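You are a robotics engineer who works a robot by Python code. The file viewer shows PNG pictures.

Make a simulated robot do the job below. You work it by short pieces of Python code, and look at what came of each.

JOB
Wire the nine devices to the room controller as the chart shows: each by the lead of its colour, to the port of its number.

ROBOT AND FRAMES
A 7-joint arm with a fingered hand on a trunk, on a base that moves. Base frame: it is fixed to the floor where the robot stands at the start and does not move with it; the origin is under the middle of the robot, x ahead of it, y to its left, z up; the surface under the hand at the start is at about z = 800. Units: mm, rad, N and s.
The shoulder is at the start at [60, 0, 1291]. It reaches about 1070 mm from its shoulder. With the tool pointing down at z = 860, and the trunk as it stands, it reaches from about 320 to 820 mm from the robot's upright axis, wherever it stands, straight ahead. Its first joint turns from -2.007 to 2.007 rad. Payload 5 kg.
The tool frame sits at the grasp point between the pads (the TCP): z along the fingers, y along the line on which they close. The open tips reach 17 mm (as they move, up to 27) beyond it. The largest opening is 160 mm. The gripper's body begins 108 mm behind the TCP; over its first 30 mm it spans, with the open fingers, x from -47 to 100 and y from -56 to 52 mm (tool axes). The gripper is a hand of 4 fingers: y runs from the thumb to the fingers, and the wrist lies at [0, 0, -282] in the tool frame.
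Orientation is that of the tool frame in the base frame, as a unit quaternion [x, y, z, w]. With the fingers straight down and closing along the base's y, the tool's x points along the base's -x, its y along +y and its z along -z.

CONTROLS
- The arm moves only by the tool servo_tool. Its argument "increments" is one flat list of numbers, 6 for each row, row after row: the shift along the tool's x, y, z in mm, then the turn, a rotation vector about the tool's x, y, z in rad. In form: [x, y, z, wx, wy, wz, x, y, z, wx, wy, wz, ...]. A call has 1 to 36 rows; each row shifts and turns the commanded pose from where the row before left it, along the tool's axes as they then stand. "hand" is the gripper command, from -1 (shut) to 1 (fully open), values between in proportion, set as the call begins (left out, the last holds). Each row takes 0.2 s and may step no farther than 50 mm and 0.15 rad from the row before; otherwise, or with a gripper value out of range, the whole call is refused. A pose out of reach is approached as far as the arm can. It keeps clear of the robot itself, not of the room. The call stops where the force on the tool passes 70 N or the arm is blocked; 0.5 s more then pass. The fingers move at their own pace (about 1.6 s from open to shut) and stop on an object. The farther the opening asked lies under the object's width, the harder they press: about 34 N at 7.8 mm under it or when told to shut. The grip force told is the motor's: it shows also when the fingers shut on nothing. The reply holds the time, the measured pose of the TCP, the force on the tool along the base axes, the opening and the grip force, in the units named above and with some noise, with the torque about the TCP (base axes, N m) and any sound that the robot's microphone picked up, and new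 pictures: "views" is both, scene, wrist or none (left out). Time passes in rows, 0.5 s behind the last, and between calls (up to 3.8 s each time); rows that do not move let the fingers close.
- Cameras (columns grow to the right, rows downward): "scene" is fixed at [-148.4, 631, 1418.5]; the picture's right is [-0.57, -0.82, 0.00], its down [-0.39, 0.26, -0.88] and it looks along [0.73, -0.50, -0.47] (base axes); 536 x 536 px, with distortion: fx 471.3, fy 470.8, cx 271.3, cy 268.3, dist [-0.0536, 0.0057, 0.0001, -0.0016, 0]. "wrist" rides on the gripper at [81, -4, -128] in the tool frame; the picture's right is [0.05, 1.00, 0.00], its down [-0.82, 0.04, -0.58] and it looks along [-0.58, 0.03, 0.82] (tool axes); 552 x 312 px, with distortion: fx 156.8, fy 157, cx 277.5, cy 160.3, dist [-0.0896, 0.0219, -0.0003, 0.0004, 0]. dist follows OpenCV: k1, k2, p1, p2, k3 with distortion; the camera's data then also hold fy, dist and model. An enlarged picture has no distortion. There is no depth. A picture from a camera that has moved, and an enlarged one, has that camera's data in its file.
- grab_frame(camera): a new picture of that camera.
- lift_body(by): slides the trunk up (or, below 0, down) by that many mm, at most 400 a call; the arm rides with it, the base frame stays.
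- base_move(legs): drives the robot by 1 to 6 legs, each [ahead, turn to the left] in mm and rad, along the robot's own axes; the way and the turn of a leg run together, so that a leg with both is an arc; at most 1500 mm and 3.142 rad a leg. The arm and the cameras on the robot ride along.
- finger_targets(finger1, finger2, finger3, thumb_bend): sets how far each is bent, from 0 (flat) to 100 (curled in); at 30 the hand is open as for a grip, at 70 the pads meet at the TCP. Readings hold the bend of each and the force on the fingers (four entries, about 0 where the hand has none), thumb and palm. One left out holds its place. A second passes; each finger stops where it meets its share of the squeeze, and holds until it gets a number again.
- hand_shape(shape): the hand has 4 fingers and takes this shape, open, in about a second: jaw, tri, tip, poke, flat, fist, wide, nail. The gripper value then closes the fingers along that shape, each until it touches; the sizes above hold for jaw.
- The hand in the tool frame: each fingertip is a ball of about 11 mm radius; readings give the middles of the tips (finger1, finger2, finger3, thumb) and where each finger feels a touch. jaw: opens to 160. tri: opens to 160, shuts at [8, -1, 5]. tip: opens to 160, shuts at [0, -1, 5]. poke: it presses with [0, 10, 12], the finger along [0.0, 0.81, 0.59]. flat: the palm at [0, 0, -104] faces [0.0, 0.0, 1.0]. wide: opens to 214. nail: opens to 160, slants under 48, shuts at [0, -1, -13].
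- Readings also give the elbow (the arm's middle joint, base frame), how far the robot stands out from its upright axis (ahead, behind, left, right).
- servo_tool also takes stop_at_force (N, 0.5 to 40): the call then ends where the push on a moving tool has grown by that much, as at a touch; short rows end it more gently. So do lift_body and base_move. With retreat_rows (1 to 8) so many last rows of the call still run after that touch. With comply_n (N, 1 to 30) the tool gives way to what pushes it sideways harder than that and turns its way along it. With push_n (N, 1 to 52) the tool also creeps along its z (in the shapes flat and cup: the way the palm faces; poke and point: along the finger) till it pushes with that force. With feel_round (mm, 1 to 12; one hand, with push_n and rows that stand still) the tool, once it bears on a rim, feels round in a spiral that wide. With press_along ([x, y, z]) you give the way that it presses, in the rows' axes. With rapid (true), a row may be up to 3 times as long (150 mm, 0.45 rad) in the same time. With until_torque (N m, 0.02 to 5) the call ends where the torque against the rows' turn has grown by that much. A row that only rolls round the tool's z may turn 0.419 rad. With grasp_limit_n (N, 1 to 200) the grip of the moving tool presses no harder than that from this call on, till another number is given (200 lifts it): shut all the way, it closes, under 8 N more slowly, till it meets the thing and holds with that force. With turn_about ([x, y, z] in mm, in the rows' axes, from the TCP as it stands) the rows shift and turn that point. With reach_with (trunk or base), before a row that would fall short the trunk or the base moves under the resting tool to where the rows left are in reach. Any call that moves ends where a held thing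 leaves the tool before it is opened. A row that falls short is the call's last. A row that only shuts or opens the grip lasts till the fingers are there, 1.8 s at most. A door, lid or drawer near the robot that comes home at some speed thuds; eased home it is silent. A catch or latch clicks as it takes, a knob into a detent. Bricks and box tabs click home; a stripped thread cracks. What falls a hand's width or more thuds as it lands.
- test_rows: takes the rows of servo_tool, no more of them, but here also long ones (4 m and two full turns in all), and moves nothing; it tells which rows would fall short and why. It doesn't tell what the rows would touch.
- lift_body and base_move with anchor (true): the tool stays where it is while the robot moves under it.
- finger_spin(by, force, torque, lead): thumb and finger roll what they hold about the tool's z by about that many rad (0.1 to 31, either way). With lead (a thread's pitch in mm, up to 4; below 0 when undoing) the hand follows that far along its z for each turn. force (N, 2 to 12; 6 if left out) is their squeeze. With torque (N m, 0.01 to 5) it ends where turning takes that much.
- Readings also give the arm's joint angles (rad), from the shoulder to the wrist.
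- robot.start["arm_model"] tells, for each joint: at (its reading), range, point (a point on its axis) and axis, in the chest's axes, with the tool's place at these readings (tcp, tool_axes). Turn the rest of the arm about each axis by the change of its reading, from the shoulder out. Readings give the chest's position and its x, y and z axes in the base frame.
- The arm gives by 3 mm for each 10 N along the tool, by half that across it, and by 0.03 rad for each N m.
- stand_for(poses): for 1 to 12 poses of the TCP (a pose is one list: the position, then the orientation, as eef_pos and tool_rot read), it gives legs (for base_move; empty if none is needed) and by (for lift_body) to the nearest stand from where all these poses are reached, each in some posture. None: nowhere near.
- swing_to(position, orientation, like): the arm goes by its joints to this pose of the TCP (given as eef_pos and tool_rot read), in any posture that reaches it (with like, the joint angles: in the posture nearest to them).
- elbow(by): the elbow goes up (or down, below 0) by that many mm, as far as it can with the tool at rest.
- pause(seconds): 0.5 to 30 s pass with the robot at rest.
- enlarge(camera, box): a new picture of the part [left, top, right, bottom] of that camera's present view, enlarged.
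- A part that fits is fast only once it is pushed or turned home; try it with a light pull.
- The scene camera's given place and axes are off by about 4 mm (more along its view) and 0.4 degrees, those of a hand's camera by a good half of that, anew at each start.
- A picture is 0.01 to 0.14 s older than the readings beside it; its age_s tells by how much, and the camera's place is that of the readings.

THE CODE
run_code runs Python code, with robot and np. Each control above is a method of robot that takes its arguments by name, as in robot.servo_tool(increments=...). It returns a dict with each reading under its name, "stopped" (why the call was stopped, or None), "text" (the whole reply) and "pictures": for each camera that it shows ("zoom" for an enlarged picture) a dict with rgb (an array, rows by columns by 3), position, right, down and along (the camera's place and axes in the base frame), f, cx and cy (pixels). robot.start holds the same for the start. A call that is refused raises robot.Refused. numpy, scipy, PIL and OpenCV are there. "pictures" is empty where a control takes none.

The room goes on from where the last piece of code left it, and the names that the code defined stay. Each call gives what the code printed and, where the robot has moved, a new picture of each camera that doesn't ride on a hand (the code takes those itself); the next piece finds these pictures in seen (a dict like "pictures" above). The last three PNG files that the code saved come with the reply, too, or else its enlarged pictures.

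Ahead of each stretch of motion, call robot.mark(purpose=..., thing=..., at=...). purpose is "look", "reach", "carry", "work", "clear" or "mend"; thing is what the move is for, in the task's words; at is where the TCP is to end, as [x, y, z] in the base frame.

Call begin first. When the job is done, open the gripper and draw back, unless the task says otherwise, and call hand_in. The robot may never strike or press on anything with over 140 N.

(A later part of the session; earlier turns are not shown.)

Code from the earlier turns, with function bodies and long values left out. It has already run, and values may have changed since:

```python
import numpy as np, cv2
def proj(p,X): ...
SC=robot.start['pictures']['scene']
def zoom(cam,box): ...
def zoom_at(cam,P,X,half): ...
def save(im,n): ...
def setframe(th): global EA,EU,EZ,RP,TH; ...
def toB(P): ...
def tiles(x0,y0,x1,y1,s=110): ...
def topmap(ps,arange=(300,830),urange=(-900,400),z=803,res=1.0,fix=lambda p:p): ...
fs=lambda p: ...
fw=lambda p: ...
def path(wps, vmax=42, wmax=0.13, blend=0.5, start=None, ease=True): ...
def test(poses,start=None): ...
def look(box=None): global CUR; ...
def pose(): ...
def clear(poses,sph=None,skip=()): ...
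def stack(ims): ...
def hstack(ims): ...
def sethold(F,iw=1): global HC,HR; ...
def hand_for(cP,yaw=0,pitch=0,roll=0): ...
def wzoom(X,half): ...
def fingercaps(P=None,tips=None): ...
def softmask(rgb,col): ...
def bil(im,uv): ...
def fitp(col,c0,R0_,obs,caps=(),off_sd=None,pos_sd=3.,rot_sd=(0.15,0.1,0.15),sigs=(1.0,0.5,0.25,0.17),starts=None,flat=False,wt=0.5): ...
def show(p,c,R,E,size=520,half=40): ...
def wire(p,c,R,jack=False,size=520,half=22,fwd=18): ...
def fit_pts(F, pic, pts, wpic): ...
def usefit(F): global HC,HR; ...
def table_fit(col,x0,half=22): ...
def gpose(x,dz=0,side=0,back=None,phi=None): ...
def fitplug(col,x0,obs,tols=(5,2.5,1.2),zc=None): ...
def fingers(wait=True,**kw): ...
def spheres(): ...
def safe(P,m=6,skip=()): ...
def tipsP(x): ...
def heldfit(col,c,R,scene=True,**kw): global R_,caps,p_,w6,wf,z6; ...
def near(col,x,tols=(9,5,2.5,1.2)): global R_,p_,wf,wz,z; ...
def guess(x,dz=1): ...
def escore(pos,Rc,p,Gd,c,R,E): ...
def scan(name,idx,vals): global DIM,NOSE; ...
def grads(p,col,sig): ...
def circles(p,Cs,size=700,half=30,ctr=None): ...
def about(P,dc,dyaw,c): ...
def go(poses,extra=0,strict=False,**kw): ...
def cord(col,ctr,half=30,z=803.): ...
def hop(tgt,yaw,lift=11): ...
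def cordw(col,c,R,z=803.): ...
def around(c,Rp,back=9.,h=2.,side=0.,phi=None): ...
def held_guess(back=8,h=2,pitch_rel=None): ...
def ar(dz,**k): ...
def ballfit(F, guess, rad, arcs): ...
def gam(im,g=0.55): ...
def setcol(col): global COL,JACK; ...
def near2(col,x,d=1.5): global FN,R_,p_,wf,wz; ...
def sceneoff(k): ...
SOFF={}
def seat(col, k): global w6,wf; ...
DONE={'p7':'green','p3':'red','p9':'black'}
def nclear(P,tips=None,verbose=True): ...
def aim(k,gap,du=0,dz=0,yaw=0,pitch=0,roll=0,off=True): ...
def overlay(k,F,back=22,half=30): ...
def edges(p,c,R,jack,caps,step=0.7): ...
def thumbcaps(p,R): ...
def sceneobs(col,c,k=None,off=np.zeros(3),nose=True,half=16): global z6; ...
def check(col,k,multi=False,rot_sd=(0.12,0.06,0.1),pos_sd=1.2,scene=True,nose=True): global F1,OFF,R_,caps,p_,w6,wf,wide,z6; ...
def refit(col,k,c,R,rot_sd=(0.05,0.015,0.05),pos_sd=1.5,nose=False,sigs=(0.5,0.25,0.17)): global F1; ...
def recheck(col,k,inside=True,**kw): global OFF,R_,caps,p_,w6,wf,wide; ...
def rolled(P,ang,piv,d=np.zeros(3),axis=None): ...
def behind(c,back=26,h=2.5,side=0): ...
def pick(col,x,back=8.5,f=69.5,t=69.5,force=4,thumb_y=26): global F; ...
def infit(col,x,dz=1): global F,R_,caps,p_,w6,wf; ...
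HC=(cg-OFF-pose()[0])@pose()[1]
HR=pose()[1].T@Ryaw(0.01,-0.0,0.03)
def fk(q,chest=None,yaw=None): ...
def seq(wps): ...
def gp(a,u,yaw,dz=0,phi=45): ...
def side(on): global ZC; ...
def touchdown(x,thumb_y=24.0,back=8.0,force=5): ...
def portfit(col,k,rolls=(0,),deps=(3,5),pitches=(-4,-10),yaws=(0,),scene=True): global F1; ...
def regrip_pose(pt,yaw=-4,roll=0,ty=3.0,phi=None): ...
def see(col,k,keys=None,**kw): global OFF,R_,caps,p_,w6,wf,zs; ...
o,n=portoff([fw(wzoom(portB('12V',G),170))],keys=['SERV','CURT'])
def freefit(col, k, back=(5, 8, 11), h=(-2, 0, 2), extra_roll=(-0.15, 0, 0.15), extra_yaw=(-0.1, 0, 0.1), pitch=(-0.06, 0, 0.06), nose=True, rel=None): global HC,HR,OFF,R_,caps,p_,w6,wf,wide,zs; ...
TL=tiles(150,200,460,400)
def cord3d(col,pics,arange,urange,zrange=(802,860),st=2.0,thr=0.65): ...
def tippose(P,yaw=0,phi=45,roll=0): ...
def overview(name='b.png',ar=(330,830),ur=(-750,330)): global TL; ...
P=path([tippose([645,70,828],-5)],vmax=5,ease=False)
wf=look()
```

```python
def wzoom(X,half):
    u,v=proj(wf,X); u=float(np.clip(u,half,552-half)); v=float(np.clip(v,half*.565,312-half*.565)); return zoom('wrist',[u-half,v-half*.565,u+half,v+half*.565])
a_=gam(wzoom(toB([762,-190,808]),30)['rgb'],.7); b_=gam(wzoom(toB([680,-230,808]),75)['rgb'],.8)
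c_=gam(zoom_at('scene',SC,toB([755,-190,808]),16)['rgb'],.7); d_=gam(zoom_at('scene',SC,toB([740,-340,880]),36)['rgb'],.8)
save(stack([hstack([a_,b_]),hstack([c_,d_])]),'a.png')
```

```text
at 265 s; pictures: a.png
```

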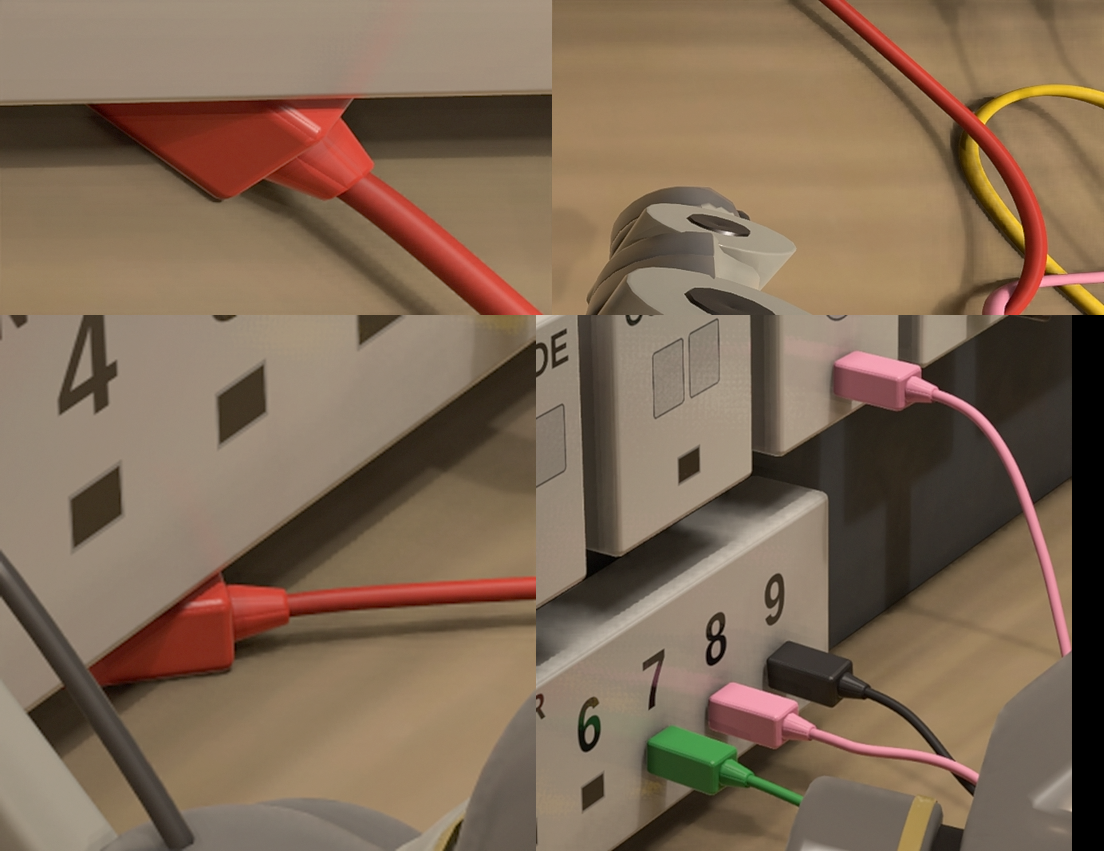

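```python
zs_=fs(zoom_at('scene',SC,toB([735,-230,808]),26)); wz=fw(wzoom(toB([730,-225,808]),50))
X=cord3d('red',[zs_,wz],(680,764),(-290,-170),(801,825),st=1.0,thr=0.6)
for a in range(760,685,-5):
    q=X[np.abs(X[:,0]-a)<0.6]
    if len(q): print(a,len(q),np.median(q,0),q.std(0))
setcol('red'); xr1=near2('red',(722,-25,-1.1),d=5)
save(hstack([gam(zs_['rgb'],.8),gam(wz['rgb'],.8)]),'b.png')
```

```text
760 445 [ 760. -186.  809.] [ 0.   11.04  4.88]
755 358 [ 755. -185.  812.] [ 0.   13.18  5.35]
750 277 [ 750. -189.  814.] [ 0.   15.65  6.39]
745 224 [ 745. -198.  813.] [ 0.   16.72  6.88]
740 210 [ 740. -205.  812.] [ 0.   16.23  6.99]
735 201 [ 735. -210.  811.] [ 0.   15.53  6.85]
730 185 [ 730. -214.  811.] [ 0.   15.15  6.76]
725 189 [ 725. -218.  811.] [ 0.   15.28  6.83]
720 192 [ 720. -222.  811.] [ 0.   15.16  6.77]
715 186 [ 715.  -225.5  811.5] [ 0.   15.27  6.82]
710 147 [ 710. -225.  813.] [ 0.   12.85  5.73]
705 104 [ 705.  -222.5  816. ] [0.   9.69 4.3 ]
700 62 [ 700. -219.  819.] [0.   6.5  2.77]
695 25 [ 695. -216.  822.] [0.   2.91 1.09]
red [719.53 -22.78  -1.12] 807.7869785831068 [245] [0.39] tips in plug frame: finger [-96.02 -36.43  20.65] thumb [-139.65  -11.95   21.8 ]
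at 265 s; pictures: a.png, b.png
```

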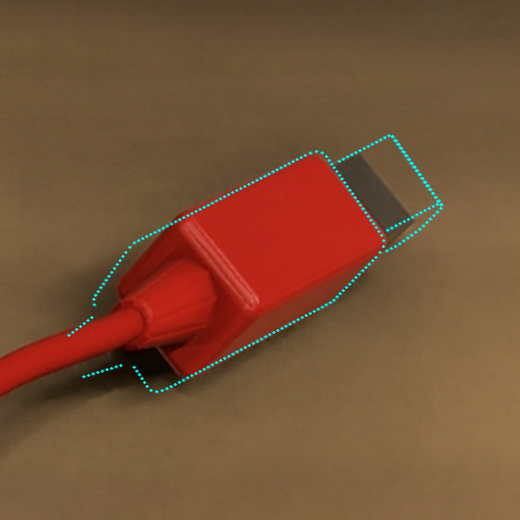

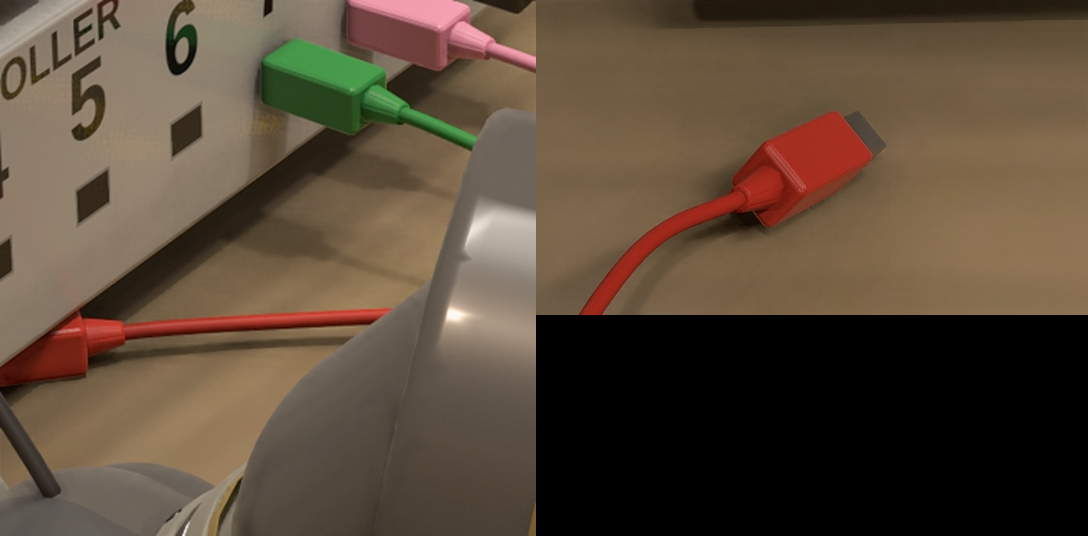

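```python
W=[tippose([648,45,848],-5),tippose([650,-60,900],-3),tippose([660,-240,885],0)]
P=path(W,vmax=40); safe(P,m=5); r=test(P); assert 'every row' in r['text']
robot.mark(purpose='mend',thing='free the red plug from under the controller',at=list(tippose([665,-250,815],0)[0]))
go(P)
wf=look(); save(cv2.resize(gam(wf['rgb'],.8),None,fx=2,fy=2),'a.png')
zs_=fs(zoom_at('scene',SC,toB([670,-240,812]),36)); wz=fw(wzoom(toB([680,-240,812]),75))
save(hstack([gam(zs_['rgb'],.8),gam(wz['rgb'],.8)]),'b.png')
```

```text
{'table': (25.5, 'thtip', 0)}
10 every row is in reach
fingertips at the last pose, as now bent (base frame): [[759.0, -46.0, 921.0], [710.0, 43.0, 885.0], [632.0, 61.0, 905.0], [688.0, 88.0, 886.0]]
t 267.7 stop None P [ 654.9  -240.97  887.62] F [ 0.54 -0.03  0.3 ] w 140.2 g 0.0 bend [0.0, 63.0, 100.0, 64.0] ff [0.0, 0.0, 0.1, 0.0, 0.0, 0.0]
  tips [[30.5, 125.8, -16.0], [0.1, 25.0, 6.0], [-30.0, -25.3, -53.0], [-0.3, -25.0, 4.0]] q [0.915, 1.485, 0.991, 1.962, 0.609, -0.609, -0.052] elb [ 168.78 -396.48 1303.1 ] ch [-0.3, 0.4, 1291.6]
   {"joints allow a turn about the tool's z of": [1.396, -6.283], 'stops so far': '1, the hardest at 76 N'}
at 268 s; pictures: scene, a.png, b.png
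```

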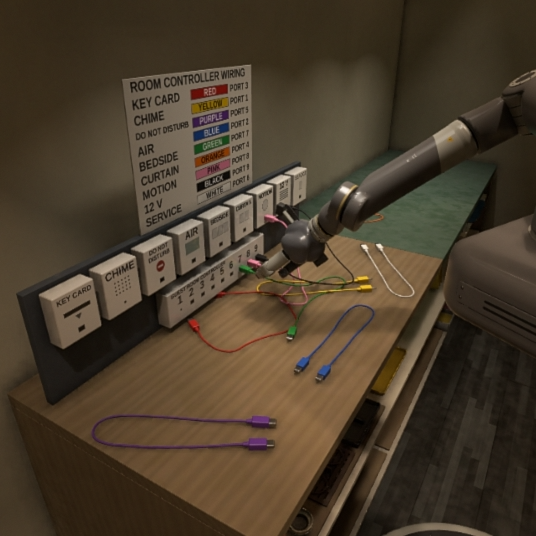

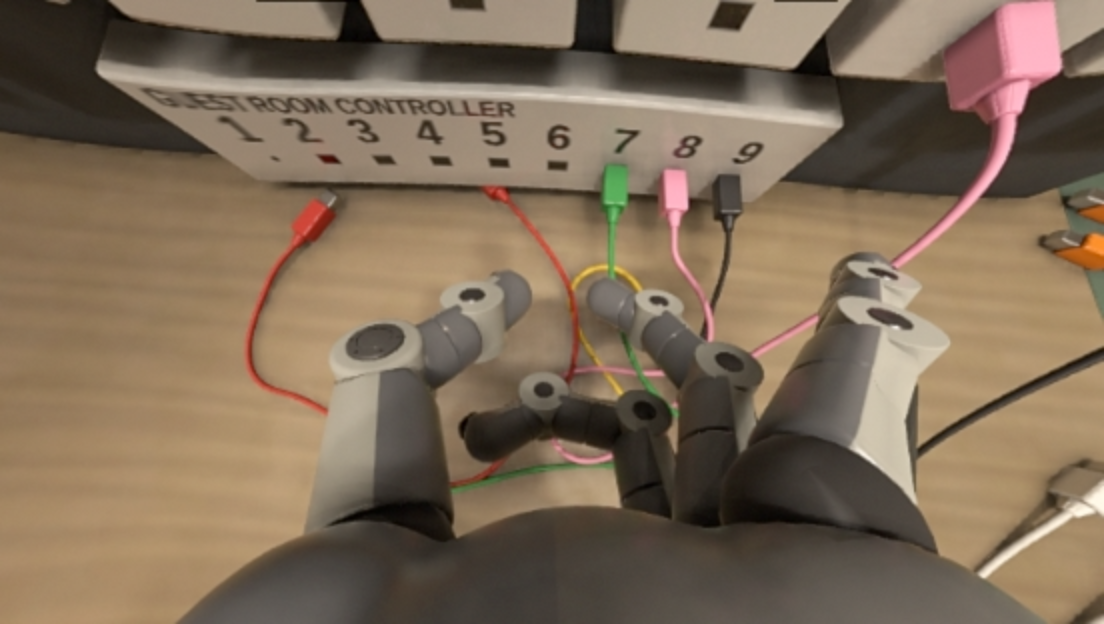

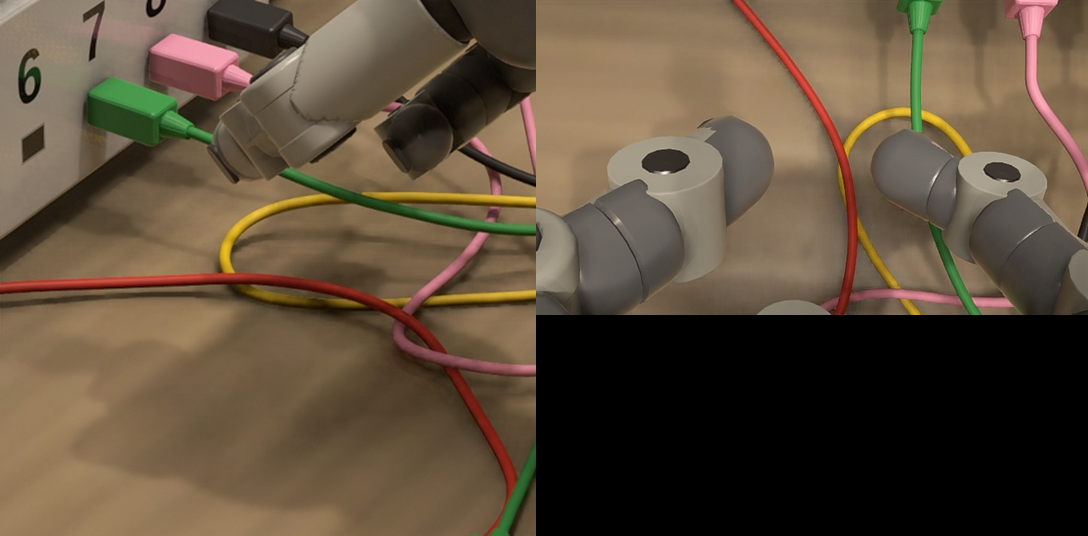

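```python
def trace(col,pics,ar,ur,zr=(801,850),step=10,axis=0,thr=0.65):
    X=cord3d(col,pics,ar,ur,zr,st=1.0,thr=thr); rng=ar if axis==0 else ur; out=[]
    for a in np.arange(rng[0],rng[1],step):
        q=X[np.abs(X[:,axis]-a)<0.6]
        if len(q): print(col,np.median(q,0),'sd',q.std(0).round(1),len(q)); out.append(np.median(q,0))
    return np.array(out)
RT=trace('red',[zs_,wz],(610,745),(-290,-190))
trace('yellow',[zs_,wz],(610,720),(-300,-230),(801,825))
trace('green',[zs_,wz],(620,720),(-320,-260),(805,850));
```

```text
red [ 620. -254.  809.] sd [0.  1.3 2.1] 25
red [ 630. -257.  810.] sd [0.  1.1 1.6] 17
red [ 640. -258.  810.] sd [0.  1.1 1.7] 19
red [ 650. -258.  810.] sd [0.  1.4 1.6] 22
red [ 660. -257.  809.] sd [0.  1.1 1.4] 15
red [ 670. -256.  809.] sd [0.  1.2 1.7] 16
red [ 680.  -253.5  808.5] sd [0.  1.1 1.3] 16
red [ 690. -250.  807.] sd [0.  1.3 1.4] 20
red [ 700.  -245.   806.5] sd [0.  1.3 1.5] 18
red [ 710. -239.  806.] sd [0.  1.5 1.5] 19
red [ 720. -232.  806.] sd [0.  1.6 1.3] 21
red [ 730. -224.  806.] sd [0.  1.7 1.6] 22
red [ 740. -215.  807.] sd [0.  1.8 1.6] 23
yellow [ 620.  -284.5  802. ] sd [0.  1.1 0.7] 8
yellow [ 630. -297.  824.] sd [0. 1. 0.] 2
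yellow [ 650. -263.  802.] sd [0.  0.8 0.9] 7
yellow [ 670. -253.  802.] sd [0.  0.5 1. ] 5
yellow [ 690.  -278.5  822. ] sd [ 0.  20.1  5.6] 28
yellow [ 700. -272.  812.] sd [0.  9.7 3.8] 149
yellow [ 710.  -285.   802.5] sd [0.  1.3 1.2] 10
green [ 620. -303.  823.] sd [0.  1.8 1.8] 25
green [ 630. -297.  826.] sd [0.  1.7 1.8] 25
green [ 640. -291.  828.] sd [0.  1.5 1.7] 22
green [ 650. -287.  830.] sd [0.  1.5 1.6] 20
at 268 s; pictures: none, as the robot has not moved
```

```python
xr1,im=table_fit('red',(722,-62,-0.65),half=16); save(im,'b.png')
xr1=near2('red',xr1,d=2.5)
overview('c.png')
g1=gpose(xr1,dz=20,side=1)
W=[tippose([665,-130,885],-15),g1]
P=path(W); safe(P,m=3)
test(P+[gpose(xr1),gp(690,-20,-0.4,40),gp(620,150,0.1,110),gp(620,300,0.4,140),gp(690,230,0,138),gp(748,218,-0.17,138)])
```

```text
red [734.33 -44.58  -0.53] n [324] rms 0.14
red [733.01 -46.55  -0.53] 807.8770837539034 [327] [0.78] tips in plug frame: finger [  47.23 -226.62   75.59] thumb [  20.49 -184.34   76.7 ]
{'panel': (11.5, 'thtip', 7), 'table': (19.8, 'thtip', 7)}
14 every row is in reach
fingertips at the last pose, as now bent (base frame): [[616.0, 395.0, 990.0], [584.0, 491.0, 953.0], [510.0, 523.0, 974.0], [569.0, 539.0, 955.0]]
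at 268 s; pictures: scene, b.png, a.png, c.png
```

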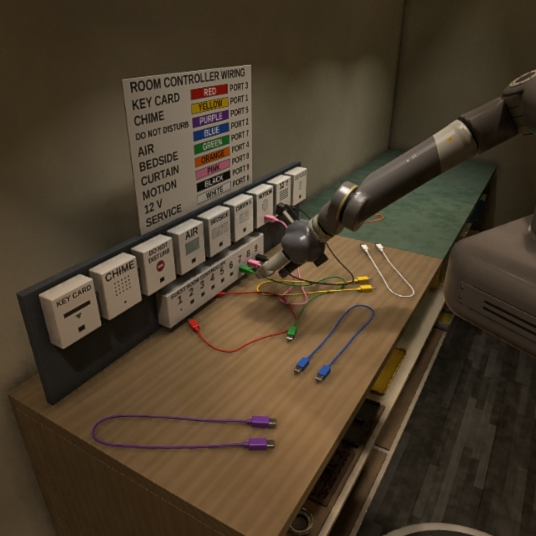

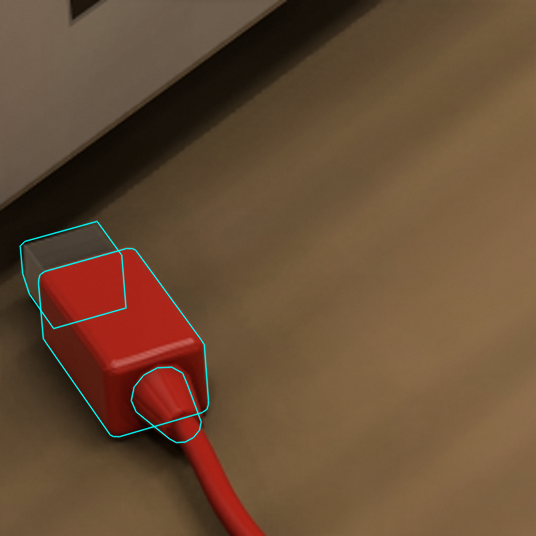

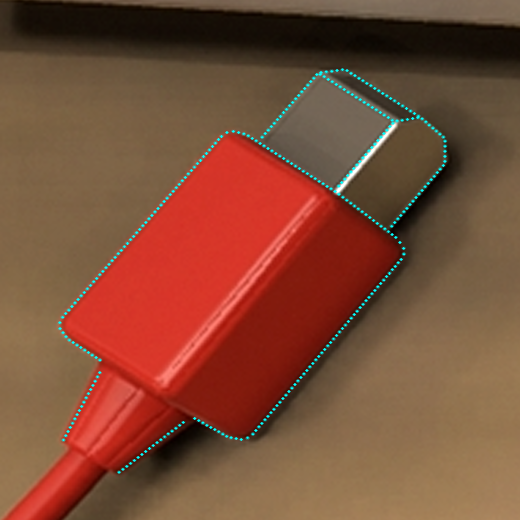

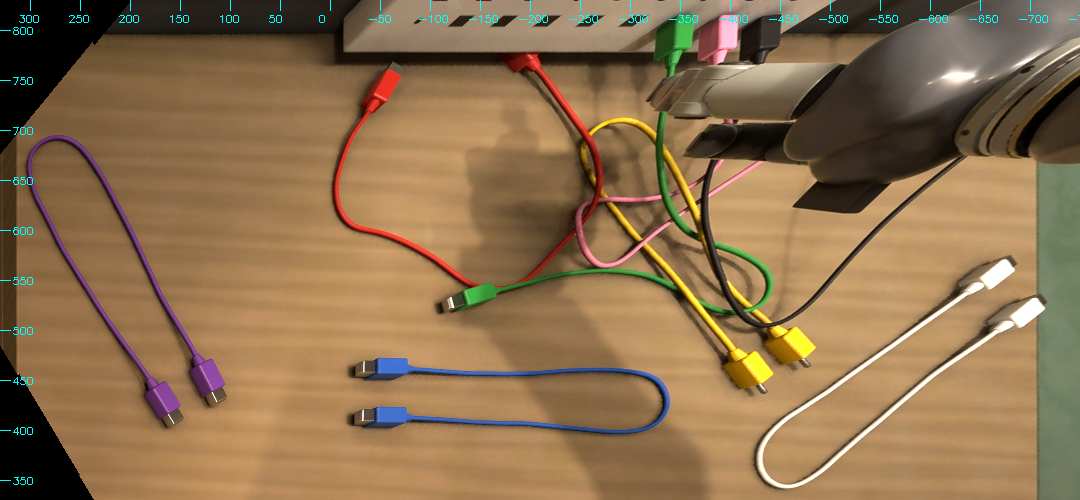

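```python
robot.mark(purpose='reach',thing='red lead plug',at=list(gpose(xr1)[0]))
go(P)
xr1n=near2('red',xr1,d=1.5)
touchdown(xr1n,thumb_y=25,back=8.5,force=4)
xr1n=near2('red',xr1n,d=1)
```

```text
t 269.8 stop None P [722.72 -37.61 838.39] F [ 0.18 -0.09  0.5 ] w 140.1 g 0.1 bend [0.0, 63.0, 100.0, 64.0] ff [0.0, 0.0, 0.0, 0.1, 0.0, 0.1]
  tips [[30.5, 125.8, -16.0], [0.1, 25.0, 6.0], [-30.0, -25.3, -53.0], [-0.3, -25.0, 4.0]] q [0.312, 1.883, 1.225, 1.731, 0.908, -1.682, 0.724] elb [ 339.29 -249.62 1154.3 ] ch [0.1, 0.2, 1290.0]
   {"joints allow a turn about the tool's z of": [0.175, -6.283], 'stops so far': '1, the hardest at 76 N'}
red [733.77 -44.97  -0.52] 807.8127066327735 [193] [0.87] tips in plug frame: finger [ -9.03 -24.13  26.51] thumb [-10.54  25.88  27.43]
t 272.1 stop stopped in row 7: the force on the tool changed by as much as was asked; the commanded pose now lies on the row's line, as far along as the tool got P [722.89 -40.78 817.9 ] F [-0.84 -0.6   3.4 ] w 140.4 g 1.2 bend [0.0, 63.0, 100.0, 65.0] ff [0.0, 0.0, 0.0, 0.0, 2.6, 0.1]
  tips [[30.5, 125.8, -16.0], [0.1, 25.0, 6.0], [-30.0, -25.3, -53.0], [0.0, -24.9, 4.5]] q [0.311, 1.899, 1.194, 1.703, 0.859, -1.634, 0.733] elb [ 345.74 -246.02 1151.7 ] ch [-0.1, 0.2, 1290.0]
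   {'touch': [None, None, None, [-6.8, -28.0, 18.6]], "joints allow a turn about the tool's z of": [0.175, -6.283], 'stops so far': '1, the hardest at 76 N', 'stopped in row 7': "the force on the tool changed by as much as was asked; the commanded pose now lies on the row's line, as far along as the tool got"}
red [733.49 -45.47  -0.52] 807.646962366029 [194] [0.86] tips in plug frame: finger [ -7.23 -26.17   5.93] thumb [-8.31 23.72  7.25]
at 272 s; pictures: scene, a.png
```

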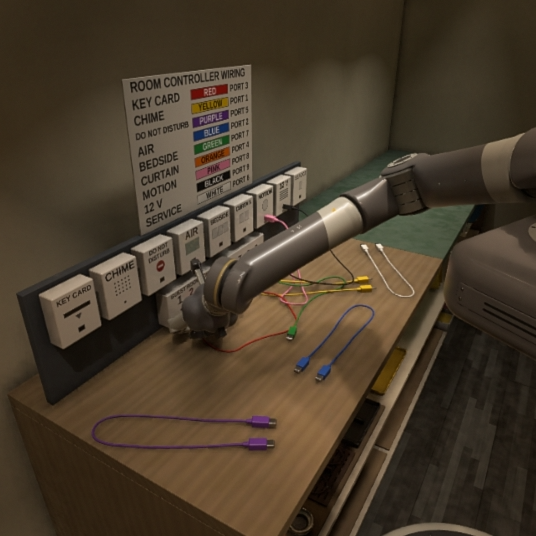

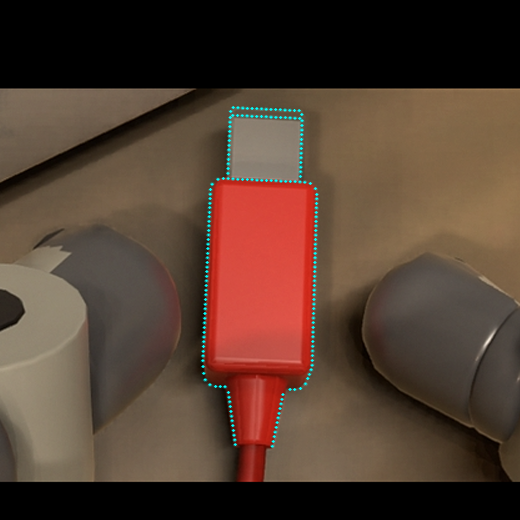

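```python
fingers(finger2=69,thumb_bend=68.7,wait=False)
F=infit('red',xr1n,dz=0.5)
```

```text
t 273.2 stop None P [720.23 -40.88 818.91] F [-1.29 -0.16  3.2 ] w 134.2 g 11.2 bend [0.0, 67.0, 100.0, 68.0] ff [0.0, 9.4, 0.1, 0.0, 12.4, 0.1]
  tips [[30.5, 125.8, -16.0], [0.0, 16.2, 7.7], [-30.0, -25.3, -53.0], [0.4, -18.3, 5.4]] q [0.312, 1.897, 1.192, 1.707, 0.86, -1.637, 0.735] elb [ 345.74 -246.02 1151.7 ] ch [-0.1, 0.2, 1290.0]
   {'mean force': [-0.14, 0.09, 2.42], 'touch': [None, [-0.6, 7.8, 8.1], None, [-3.4, -11.8, 9.9]], 'stops so far': '1, the hardest at 76 N'}
plug [731.13 -45.84 808.12] ypr [-27.82   3.36   0.78] [141] [0.81]
tips in plug frame: finger [ -7.38 -17.01   5.11] thumb [-7.59 17.54  6.67]
at 273 s; pictures: scene, a.png
```

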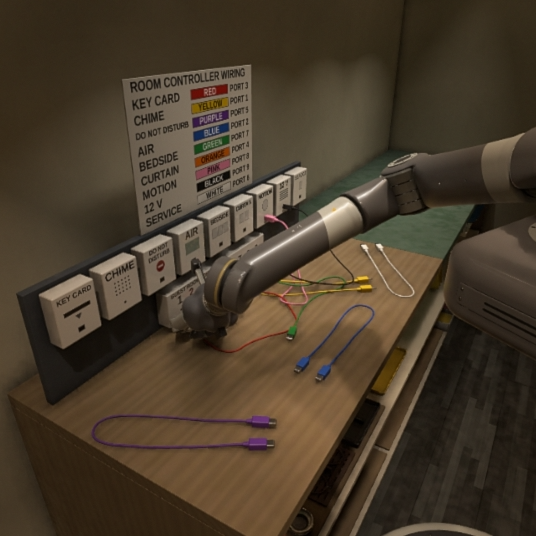

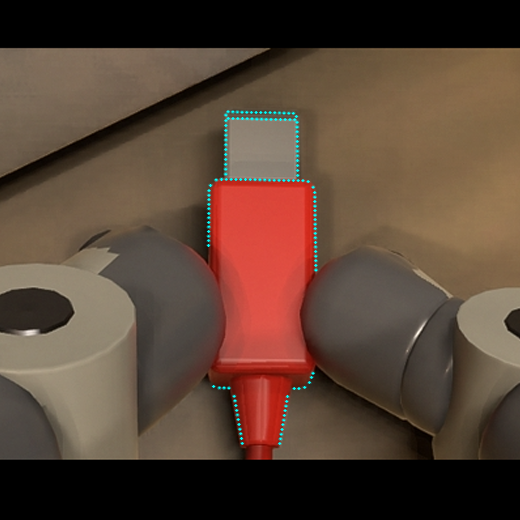

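```python
p1,R1=pose()
robot.mark(purpose='carry',thing='red lead plug to KEY CARD',at=list(aim('KEY',8,off=False)[0]))
go([(p1+EZ*3,R1),(p1+EZ*7-EA*2,R1)],grasp_limit_n=6)
c=p1+EZ*5.5-EA*2+R1@HC
F=heldfit('red',pose()[0]+pose()[1]@HC,pose()[1]@HR,scene=False,pos_sd=1.0,rot_sd=(0.1,0.05,0.08))
```

```text
t 273.9 stop None P [720.28 -41.69 823.57] F [ 0.1  -0.27  0.2 ] w 133.9 g 2.4 bend [0.0, 66.0, 100.0, 69.0] ff [0.0, 2.5, 0.1, 0.0, 2.6, 0.0]
  tips [[30.5, 125.8, -16.0], [0.3, 18.0, 7.9], [-30.0, -25.3, -53.0], [0.4, -18.3, 5.4]] q [0.316, 1.89, 1.197, 1.719, 0.873, -1.646, 0.735] elb [ 342.15 -249.42 1153.6 ] ch [0.1, 0.1, 1289.9]
   {'touch': [None, [-0.3, 9.0, 7.6], None, [-1.0, -7.0, 7.2]], "joints allow a turn about the tool's z of": [0.175, -6.283], 'stops so far': '1, the hardest at 76 N'}
plug [730.58 -47.86 812.78] ypr [-27.21   4.12   0.05] off [0. 0. 0.] [145] [0.79]
tips in plug frame: finger [ -7.39 -17.44   4.81] thumb [-7.51 18.89  6.85]
at 274 s; pictures: scene, a.png
```

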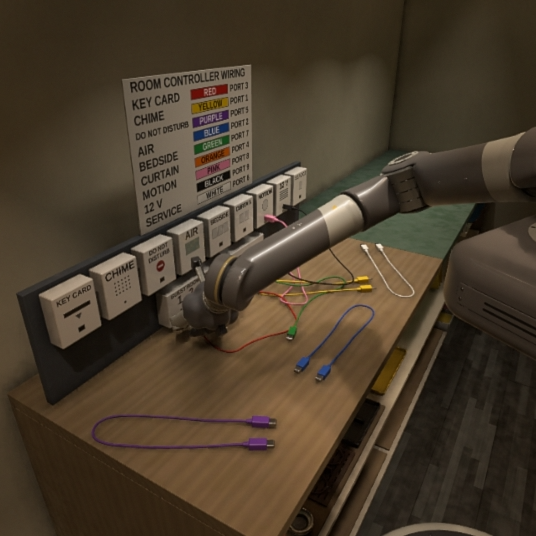

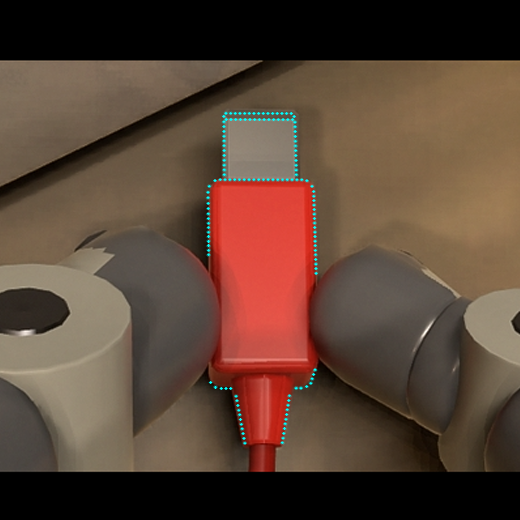

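```python
sethold(F); p1,R1=pose(); tg=aim('KEY',8,dz=1,yaw=-2,off=False)
P=path([hand_for([700,-20,845],-0.4),hand_for([670,130,915],-0.1),hand_for([700,216,946],-0.03),tg],vmax=32)
safe(P,m=3); r=test(P); assert 'every row' in r['text']; print(len(P))
go(P,grasp_limit_n=11)
o=sceneoff('KEY'); SOFF['KEY']=o if o is not None else np.zeros(3)
recheck('red','KEY',inside=False,pos_sd=2,nose=False)
overview()
```

```text
{'panel': (25.2, 'thtip', 0), 'table': (14.0, 'f2tip', 0)}
13 every row is in reach
fingertips at the last pose, as now bent (base frame): [[606.0, 392.0, 990.0], [567.0, 493.0, 953.0], [490.0, 510.0, 971.0], [552.0, 526.0, 955.0]]
13
t 276.4 stop stopped in row 11: the held thing left the tool; the commanded pose is now the measured one P [670.79 163.96 936.94] F [-0.96 -0.87  0.5 ] w 131.4 g 0.0 bend [0.0, 67.0, 100.0, 69.0] ff [0.0, 0.0, 0.0, 0.0, 0.1, 0.0]
  tips [[30.5, 125.8, -16.0], [0.1, 17.9, 7.4], [-30.0, -25.3, -53.0], [-0.1, -16.0, 3.9]] q [0.112, 1.815, 1.312, 1.988, 0.958, -1.824, 0.696] elb [ 391.11 -189.8  1184.3 ] ch [-0.1, -1.0, 1288.8]
   {"joints allow a turn about the tool's z of": [0.349, -6.283], 'heard': 'thud', 'stops so far': '1, the hardest at 76 N', 'stopped in row 11': 'the held thing left the tool; the commanded pose is now the measured one'}
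Traceback (most recent call last):
  File "code186", line 4, in <module>
    go(P,grasp_limit_n=11)
    ~~^^^^^^^^^^^^^^^^^^^^
  File "code63", line 7, in go
    if 'as much as was asked' not in r['stopped']: raise RuntimeError('STOPPED: '+r['stopped'])
                                                   ^^^^^^^^^^^^^^^^^^^^^^^^^^^^^^^^^^^^^^^^^^^^
RuntimeError: STOPPED: stopped in row 11: the held thing left the tool; the commanded pose is now the measured one
at 276 s; pictures: scene
```

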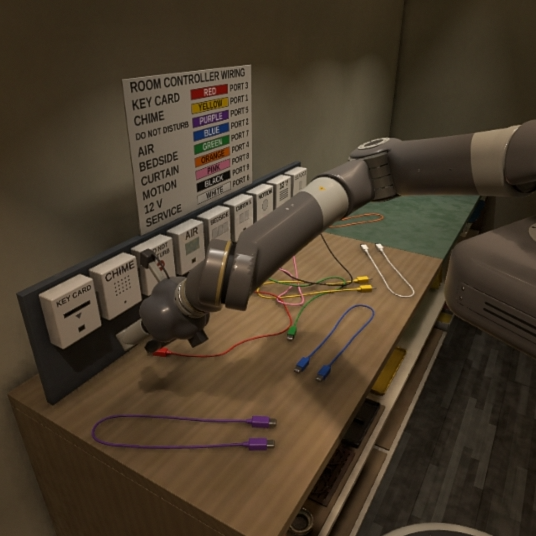

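```python
wf=look(); save(cv2.resize(gam(wf['rgb'],.8),None,fx=2,fy=2),'a.png'); overview()
save(gam(zoom('scene',[135,325,195,385])['rgb'],.8),'c.png')
```

```text
at 276 s; pictures: a.png, b.png, c.png
```

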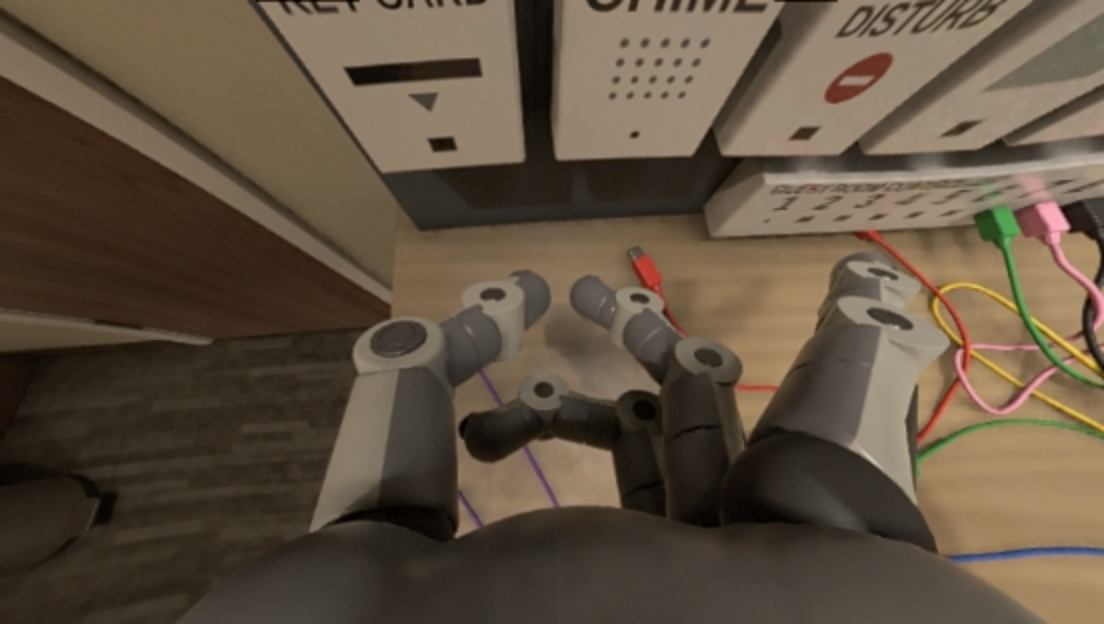

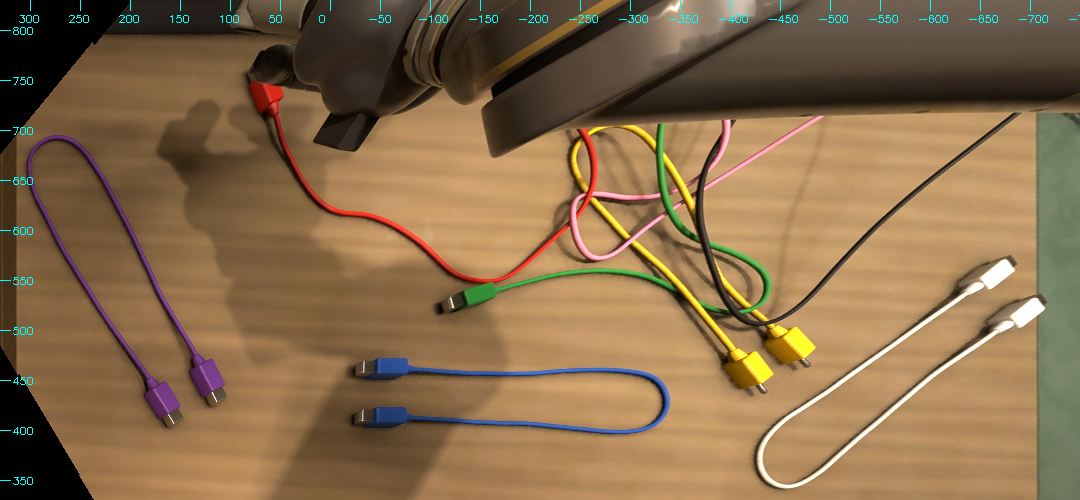

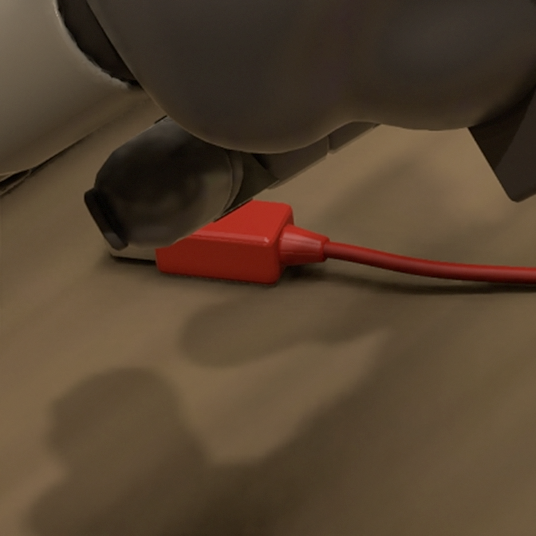

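```python
xr1=near2('red',(730,68,0.35),d=4)
xr1=near2('red',xr1,d=1.5)
for y in (xr1[2],0.2,0.12,0.06): print(y,end=' '); clear([gpose([xr1[0],xr1[1],y],back=9)],spheres())
```

```text
red [732.88  68.21   0.36] 807.7584350342017 [178] [0.74] tips in plug frame: finger [-27.33  93.14 124.27] thumb [-13.93 124.38 126.66]
red [732.84  68.16   0.36] 807.7234664740628 [178] [0.74] tips in plug frame: finger [-27.41  93.14 124.31] thumb [-14.04 124.4  126.69]
0.3624350698678002 {'panel': (-13.0, 'f1tip', 0), 'board': (4.3, 'f1tip', 0), 'wall': (16.3, 'f1tip', 0), 'table': (-0.3, 'f2tip', 0)}
0.2 {'panel': (-5.8, 'f1tip', 0), 'board': (24.2, 'f1tip', 0), 'wall': (36.2, 'f1tip', 0), 'table': (-0.3, 'f2tip', 0)}
0.12 {'panel': (4.2, 'f1tip', 0), 'board': (34.2, 'f1tip', 0), 'table': (-0.3, 'f2tip', 0)}
0.06 {'panel': (11.8, 'f1tip', 0), 'table': (-0.3, 'f2tip', 0)}
at 276 s; pictures: a.png
```

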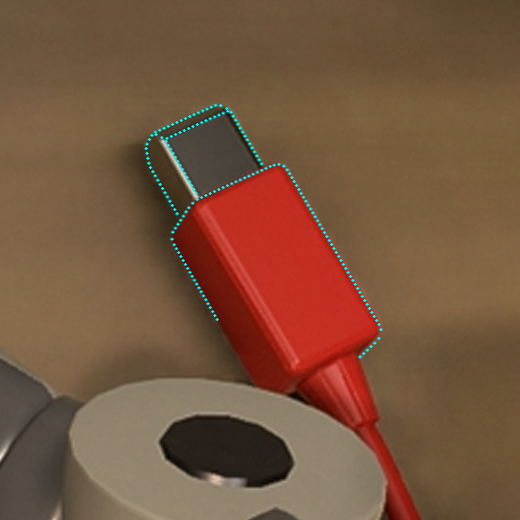

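```python
xh=np.array([xr1[0],xr1[1],0.10])
robot.mark(purpose='mend',thing='pick up the dropped red plug',at=list(gpose(xh)[0]))
fingers(finger2=63.5,thumb_bend=63.5,wait=False)
g1=gpose(xh,dz=20,side=-0.5,back=6.5)
P=path([tippose([700,95,880],2),g1],vmax=36); safe(P,m=3); r=test(P); assert 'every row' in r['text']
go(P,grasp_limit_n=200)
xr1n=near2('red',xr1,d=1.5); xh=np.array([xr1n[0],xr1n[1],0.10])
touchdown(xh,thumb_y=24,back=6.5,force=4)
xr1n=near2('red',xr1n,d=1)
```

```text
t 277.3 stop None P [671.49 165.64 934.53] F [ 0.97  0.65 -0.6 ] w 140.9 g 0.1 bend [0.0, 64.0, 100.0, 64.0] ff [0.0, 0.1, 0.1, 0.1, 0.1, 0.0]
  tips [[30.5, 125.8, -16.0], [0.0, 22.6, 6.4], [-30.0, -25.3, -53.0], [0.2, -26.1, 3.6]] q [0.112, 1.817, 1.312, 1.988, 0.958, -1.826, 0.698] elb [ 391.11 -189.8  1184.3 ] ch [-0.1, -1.0, 1289.2]
   {'mean force': [0.55, 0.31, -0.22], 'stops so far': '1, the hardest at 76 N'}
{'panel': (4.2, 'f1tip', 5), 'board': (34.2, 'f1tip', 5), 'table': (20.3, 'f2tip', 5)}
6 every row is in reach
fingertips at the last pose, as now bent (base frame): [[699.0, 266.0, 872.0], [642.0, 351.0, 836.0], [563.0, 360.0, 856.0], [616.0, 392.0, 837.0]]
t 278.9 stop None P [723.31  64.36 838.76] F [ 0.59 -0.17  0.8 ] w 142.3 g 0.0 bend [0.0, 63.0, 100.0, 63.0] ff [0.1, 0.0, 0.0, 0.0, 0.0, 0.0]
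  tips [[30.5, 125.8, -16.0], [-0.1, 23.8, 6.6], [-30.0, -25.3, -53.0], [-0.2, -27.3, 4.0]] q [0.34, 1.777, 1.117, 1.824, 0.684, -1.108, 0.209] elb [ 348.66 -265.86 1194.4 ] ch [-0.8, -0.1, 1290.6]
   {"joints allow a turn about the tool's z of": [0.349, -6.283], 'stops so far': '1, the hardest at 76 N'}
red [733.95  68.21   0.38] 807.7313739509528 [194] [0.86] tips in plug frame: finger [-13.52 -23.79  26.31] thumb [-1.16 25.84 28.02]
t 281.2 stop stopped in row 7: the force on the tool changed by as much as was asked; the commanded pose now lies on the row's line, as far along as the tool got P [723.29  64.78 817.79] F [-0.63  0.07  0.4 ] w 142.9 g 0.6 bend [0.0, 63.0, 100.0, 62.0] ff [0.1, 0.1, 0.0, 0.0, 1.2, 0.1]
  tips [[30.5, 125.8, -16.0], [-0.1, 23.8, 6.6], [-30.0, -25.3, -53.0], [0.7, -28.5, 3.4]] q [0.335, 1.805, 1.093, 1.789, 0.63, -1.073, 0.216] elb [ 343.07 -262.01 1180.8 ] ch [-0.9, -0.1, 1290.6]
   {'touch': [None, None, None, [-7.7, -30.4, 18.8]], "joints allow a turn about the tool's z of": [0.349, -6.283], 'stops so far': '1, the hardest at 76 N', 'stopped in row 7': "the force on the tool changed by as much as was asked; the commanded pose now lies on the row's line, as far along as the tool got"}
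red [733.58  67.87   0.38] 807.6145334364555 [194] [0.86] tips in plug frame: finger [-12.72 -23.2    5.39] thumb [-0.17 27.59  8.36]
at 281 s; pictures: scene, a.png
```

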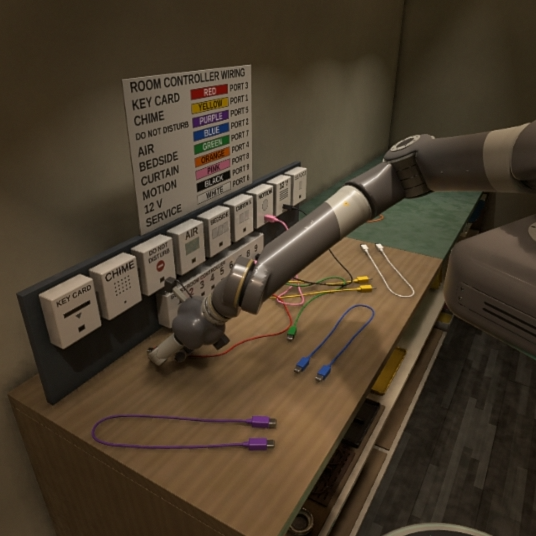

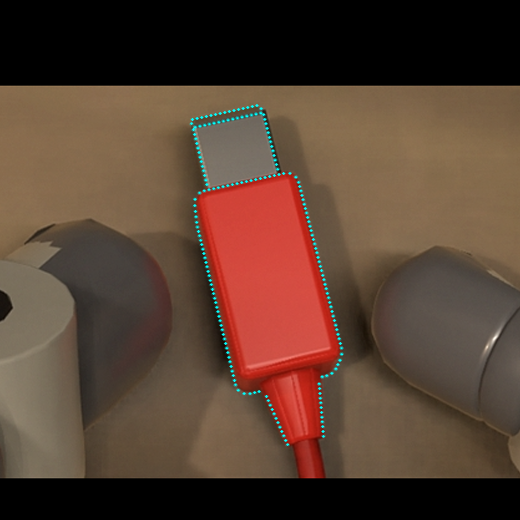

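```python
fingers(finger2=69.5,thumb_bend=69.5,wait=False)
F=infit('red',[xr1n[0],xr1n[1],0.2],dz=0.7)
```

```text
t 282.3 stop None P [722.84  65.21 819.8 ] F [-1.61 -0.13  4.4 ] w 134.9 g 11.1 bend [0.0, 67.0, 100.0, 69.0] ff [0.0, 9.3, 0.1, 0.0, 13.1, 0.0]
  tips [[30.5, 125.8, -16.0], [-0.5, 16.0, 7.9], [-30.0, -25.3, -53.0], [0.1, -18.6, 6.2]] q [0.337, 1.803, 1.093, 1.792, 0.63, -1.072, 0.216] elb [ 339.96 -262.76 1186.4 ] ch [-1.3, -0.4, 1290.7]
   {'mean force': [-0.9, -0.09, 3.27], 'touch': [None, [-1.0, 7.7, 7.3], None, [-2.1, -11.9, 11.8]], 'stops so far': '1, the hardest at 76 N'}
plug [733.78  68.41 808.36] ypr [16.67  1.22 -1.31] [145] [0.81]
tips in plug frame: finger [ -9.31 -16.71   4.86] thumb [-3.71 17.38  7.55]
at 282 s; pictures: scene, a.png
```

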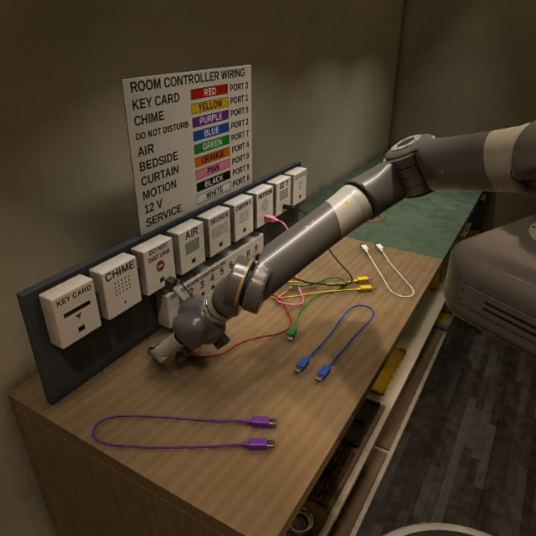

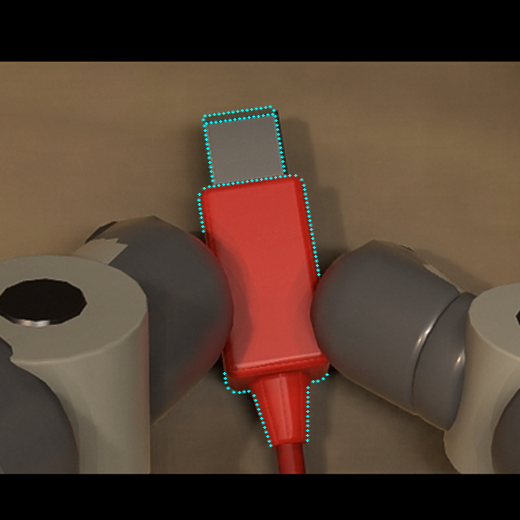

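```python
p1,R1=pose(); tg=aim('KEY',7,dz=2,yaw=2,off=False)
W1=[(p1+EZ*4-EA*1,R1),(p1+EZ*12-EA*4,R1)]
P=W1+path([hand_for([705,150,905],0.15),hand_for([712,214,946],0.05),tg],start=W1[-1],vmax=42)
safe(P,m=3); r=test(P); assert 'every row' in r['text']; print(len(P))
robot.mark(purpose='carry',thing='red lead plug to KEY CARD',at=list(tg[0]))
go(P)
o=sceneoff('KEY'); SOFF['KEY']=o if o is not None else np.zeros(3)
freefit('red','KEY',back=(4,5.5,7,8.5),h=(4.5,6,7.5,9),extra_roll=(-.15,-.07,0,.07),extra_yaw=(-.07,0,.07,.14),nose=False)
overview()
```

```text
{'panel': (4.9, 'f1tip', 0), 'board': (34.9, 'f1tip', 0), 'table': (4.6, 'thtip', 0)}
9 every row is in reach
fingertips at the last pose, as now bent (base frame): [[602.0, 384.0, 987.0], [567.0, 490.0, 952.0], [494.0, 510.0, 974.0], [556.0, 523.0, 954.0]]
9
t 284.6 stop None P [715.99 216.45 957.91] F [-0.5  -1.53 -0.9 ] w 136.3 g 8.5 bend [0.0, 68.0, 100.0, 69.0] ff [0.0, 8.9, 0.0, 0.0, 8.1, 0.1]
  tips [[30.5, 125.8, -16.0], [0.4, 14.4, 7.0], [-30.0, -25.3, -53.0], [0.0, -20.1, 6.8]] q [-0.051, 1.778, 1.412, 1.78, 1.073, -1.773, 0.646] elb [ 414.91 -136.67 1205.8 ] ch [0.8, -0.3, 1290.3]
   {'touch': [None, [-0.7, 6.6, 6.6], None, [-0.3, -9.8, 9.8]], "joints allow a turn about the tool's z of": [0.873, -4.014], 'stops so far': '1, the hardest at 76 N'}
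holes [('KEY', np.float64(1.05)), ('CHIME', np.float64(1.12))] off [ 1.37  0.29 -0.43] res [-0.   -0.07  0.    0.06]
ypr [18.57  2.29  4.39] [139, 44] [0.16, 0.28] tip [-6.77 12.23 -2.88]
tips in plug frame: finger [-15.27 -15.09   9.02] thumb [ 0.04 15.82  8.11]
at 286 s; pictures: scene, a.png, b.png
```

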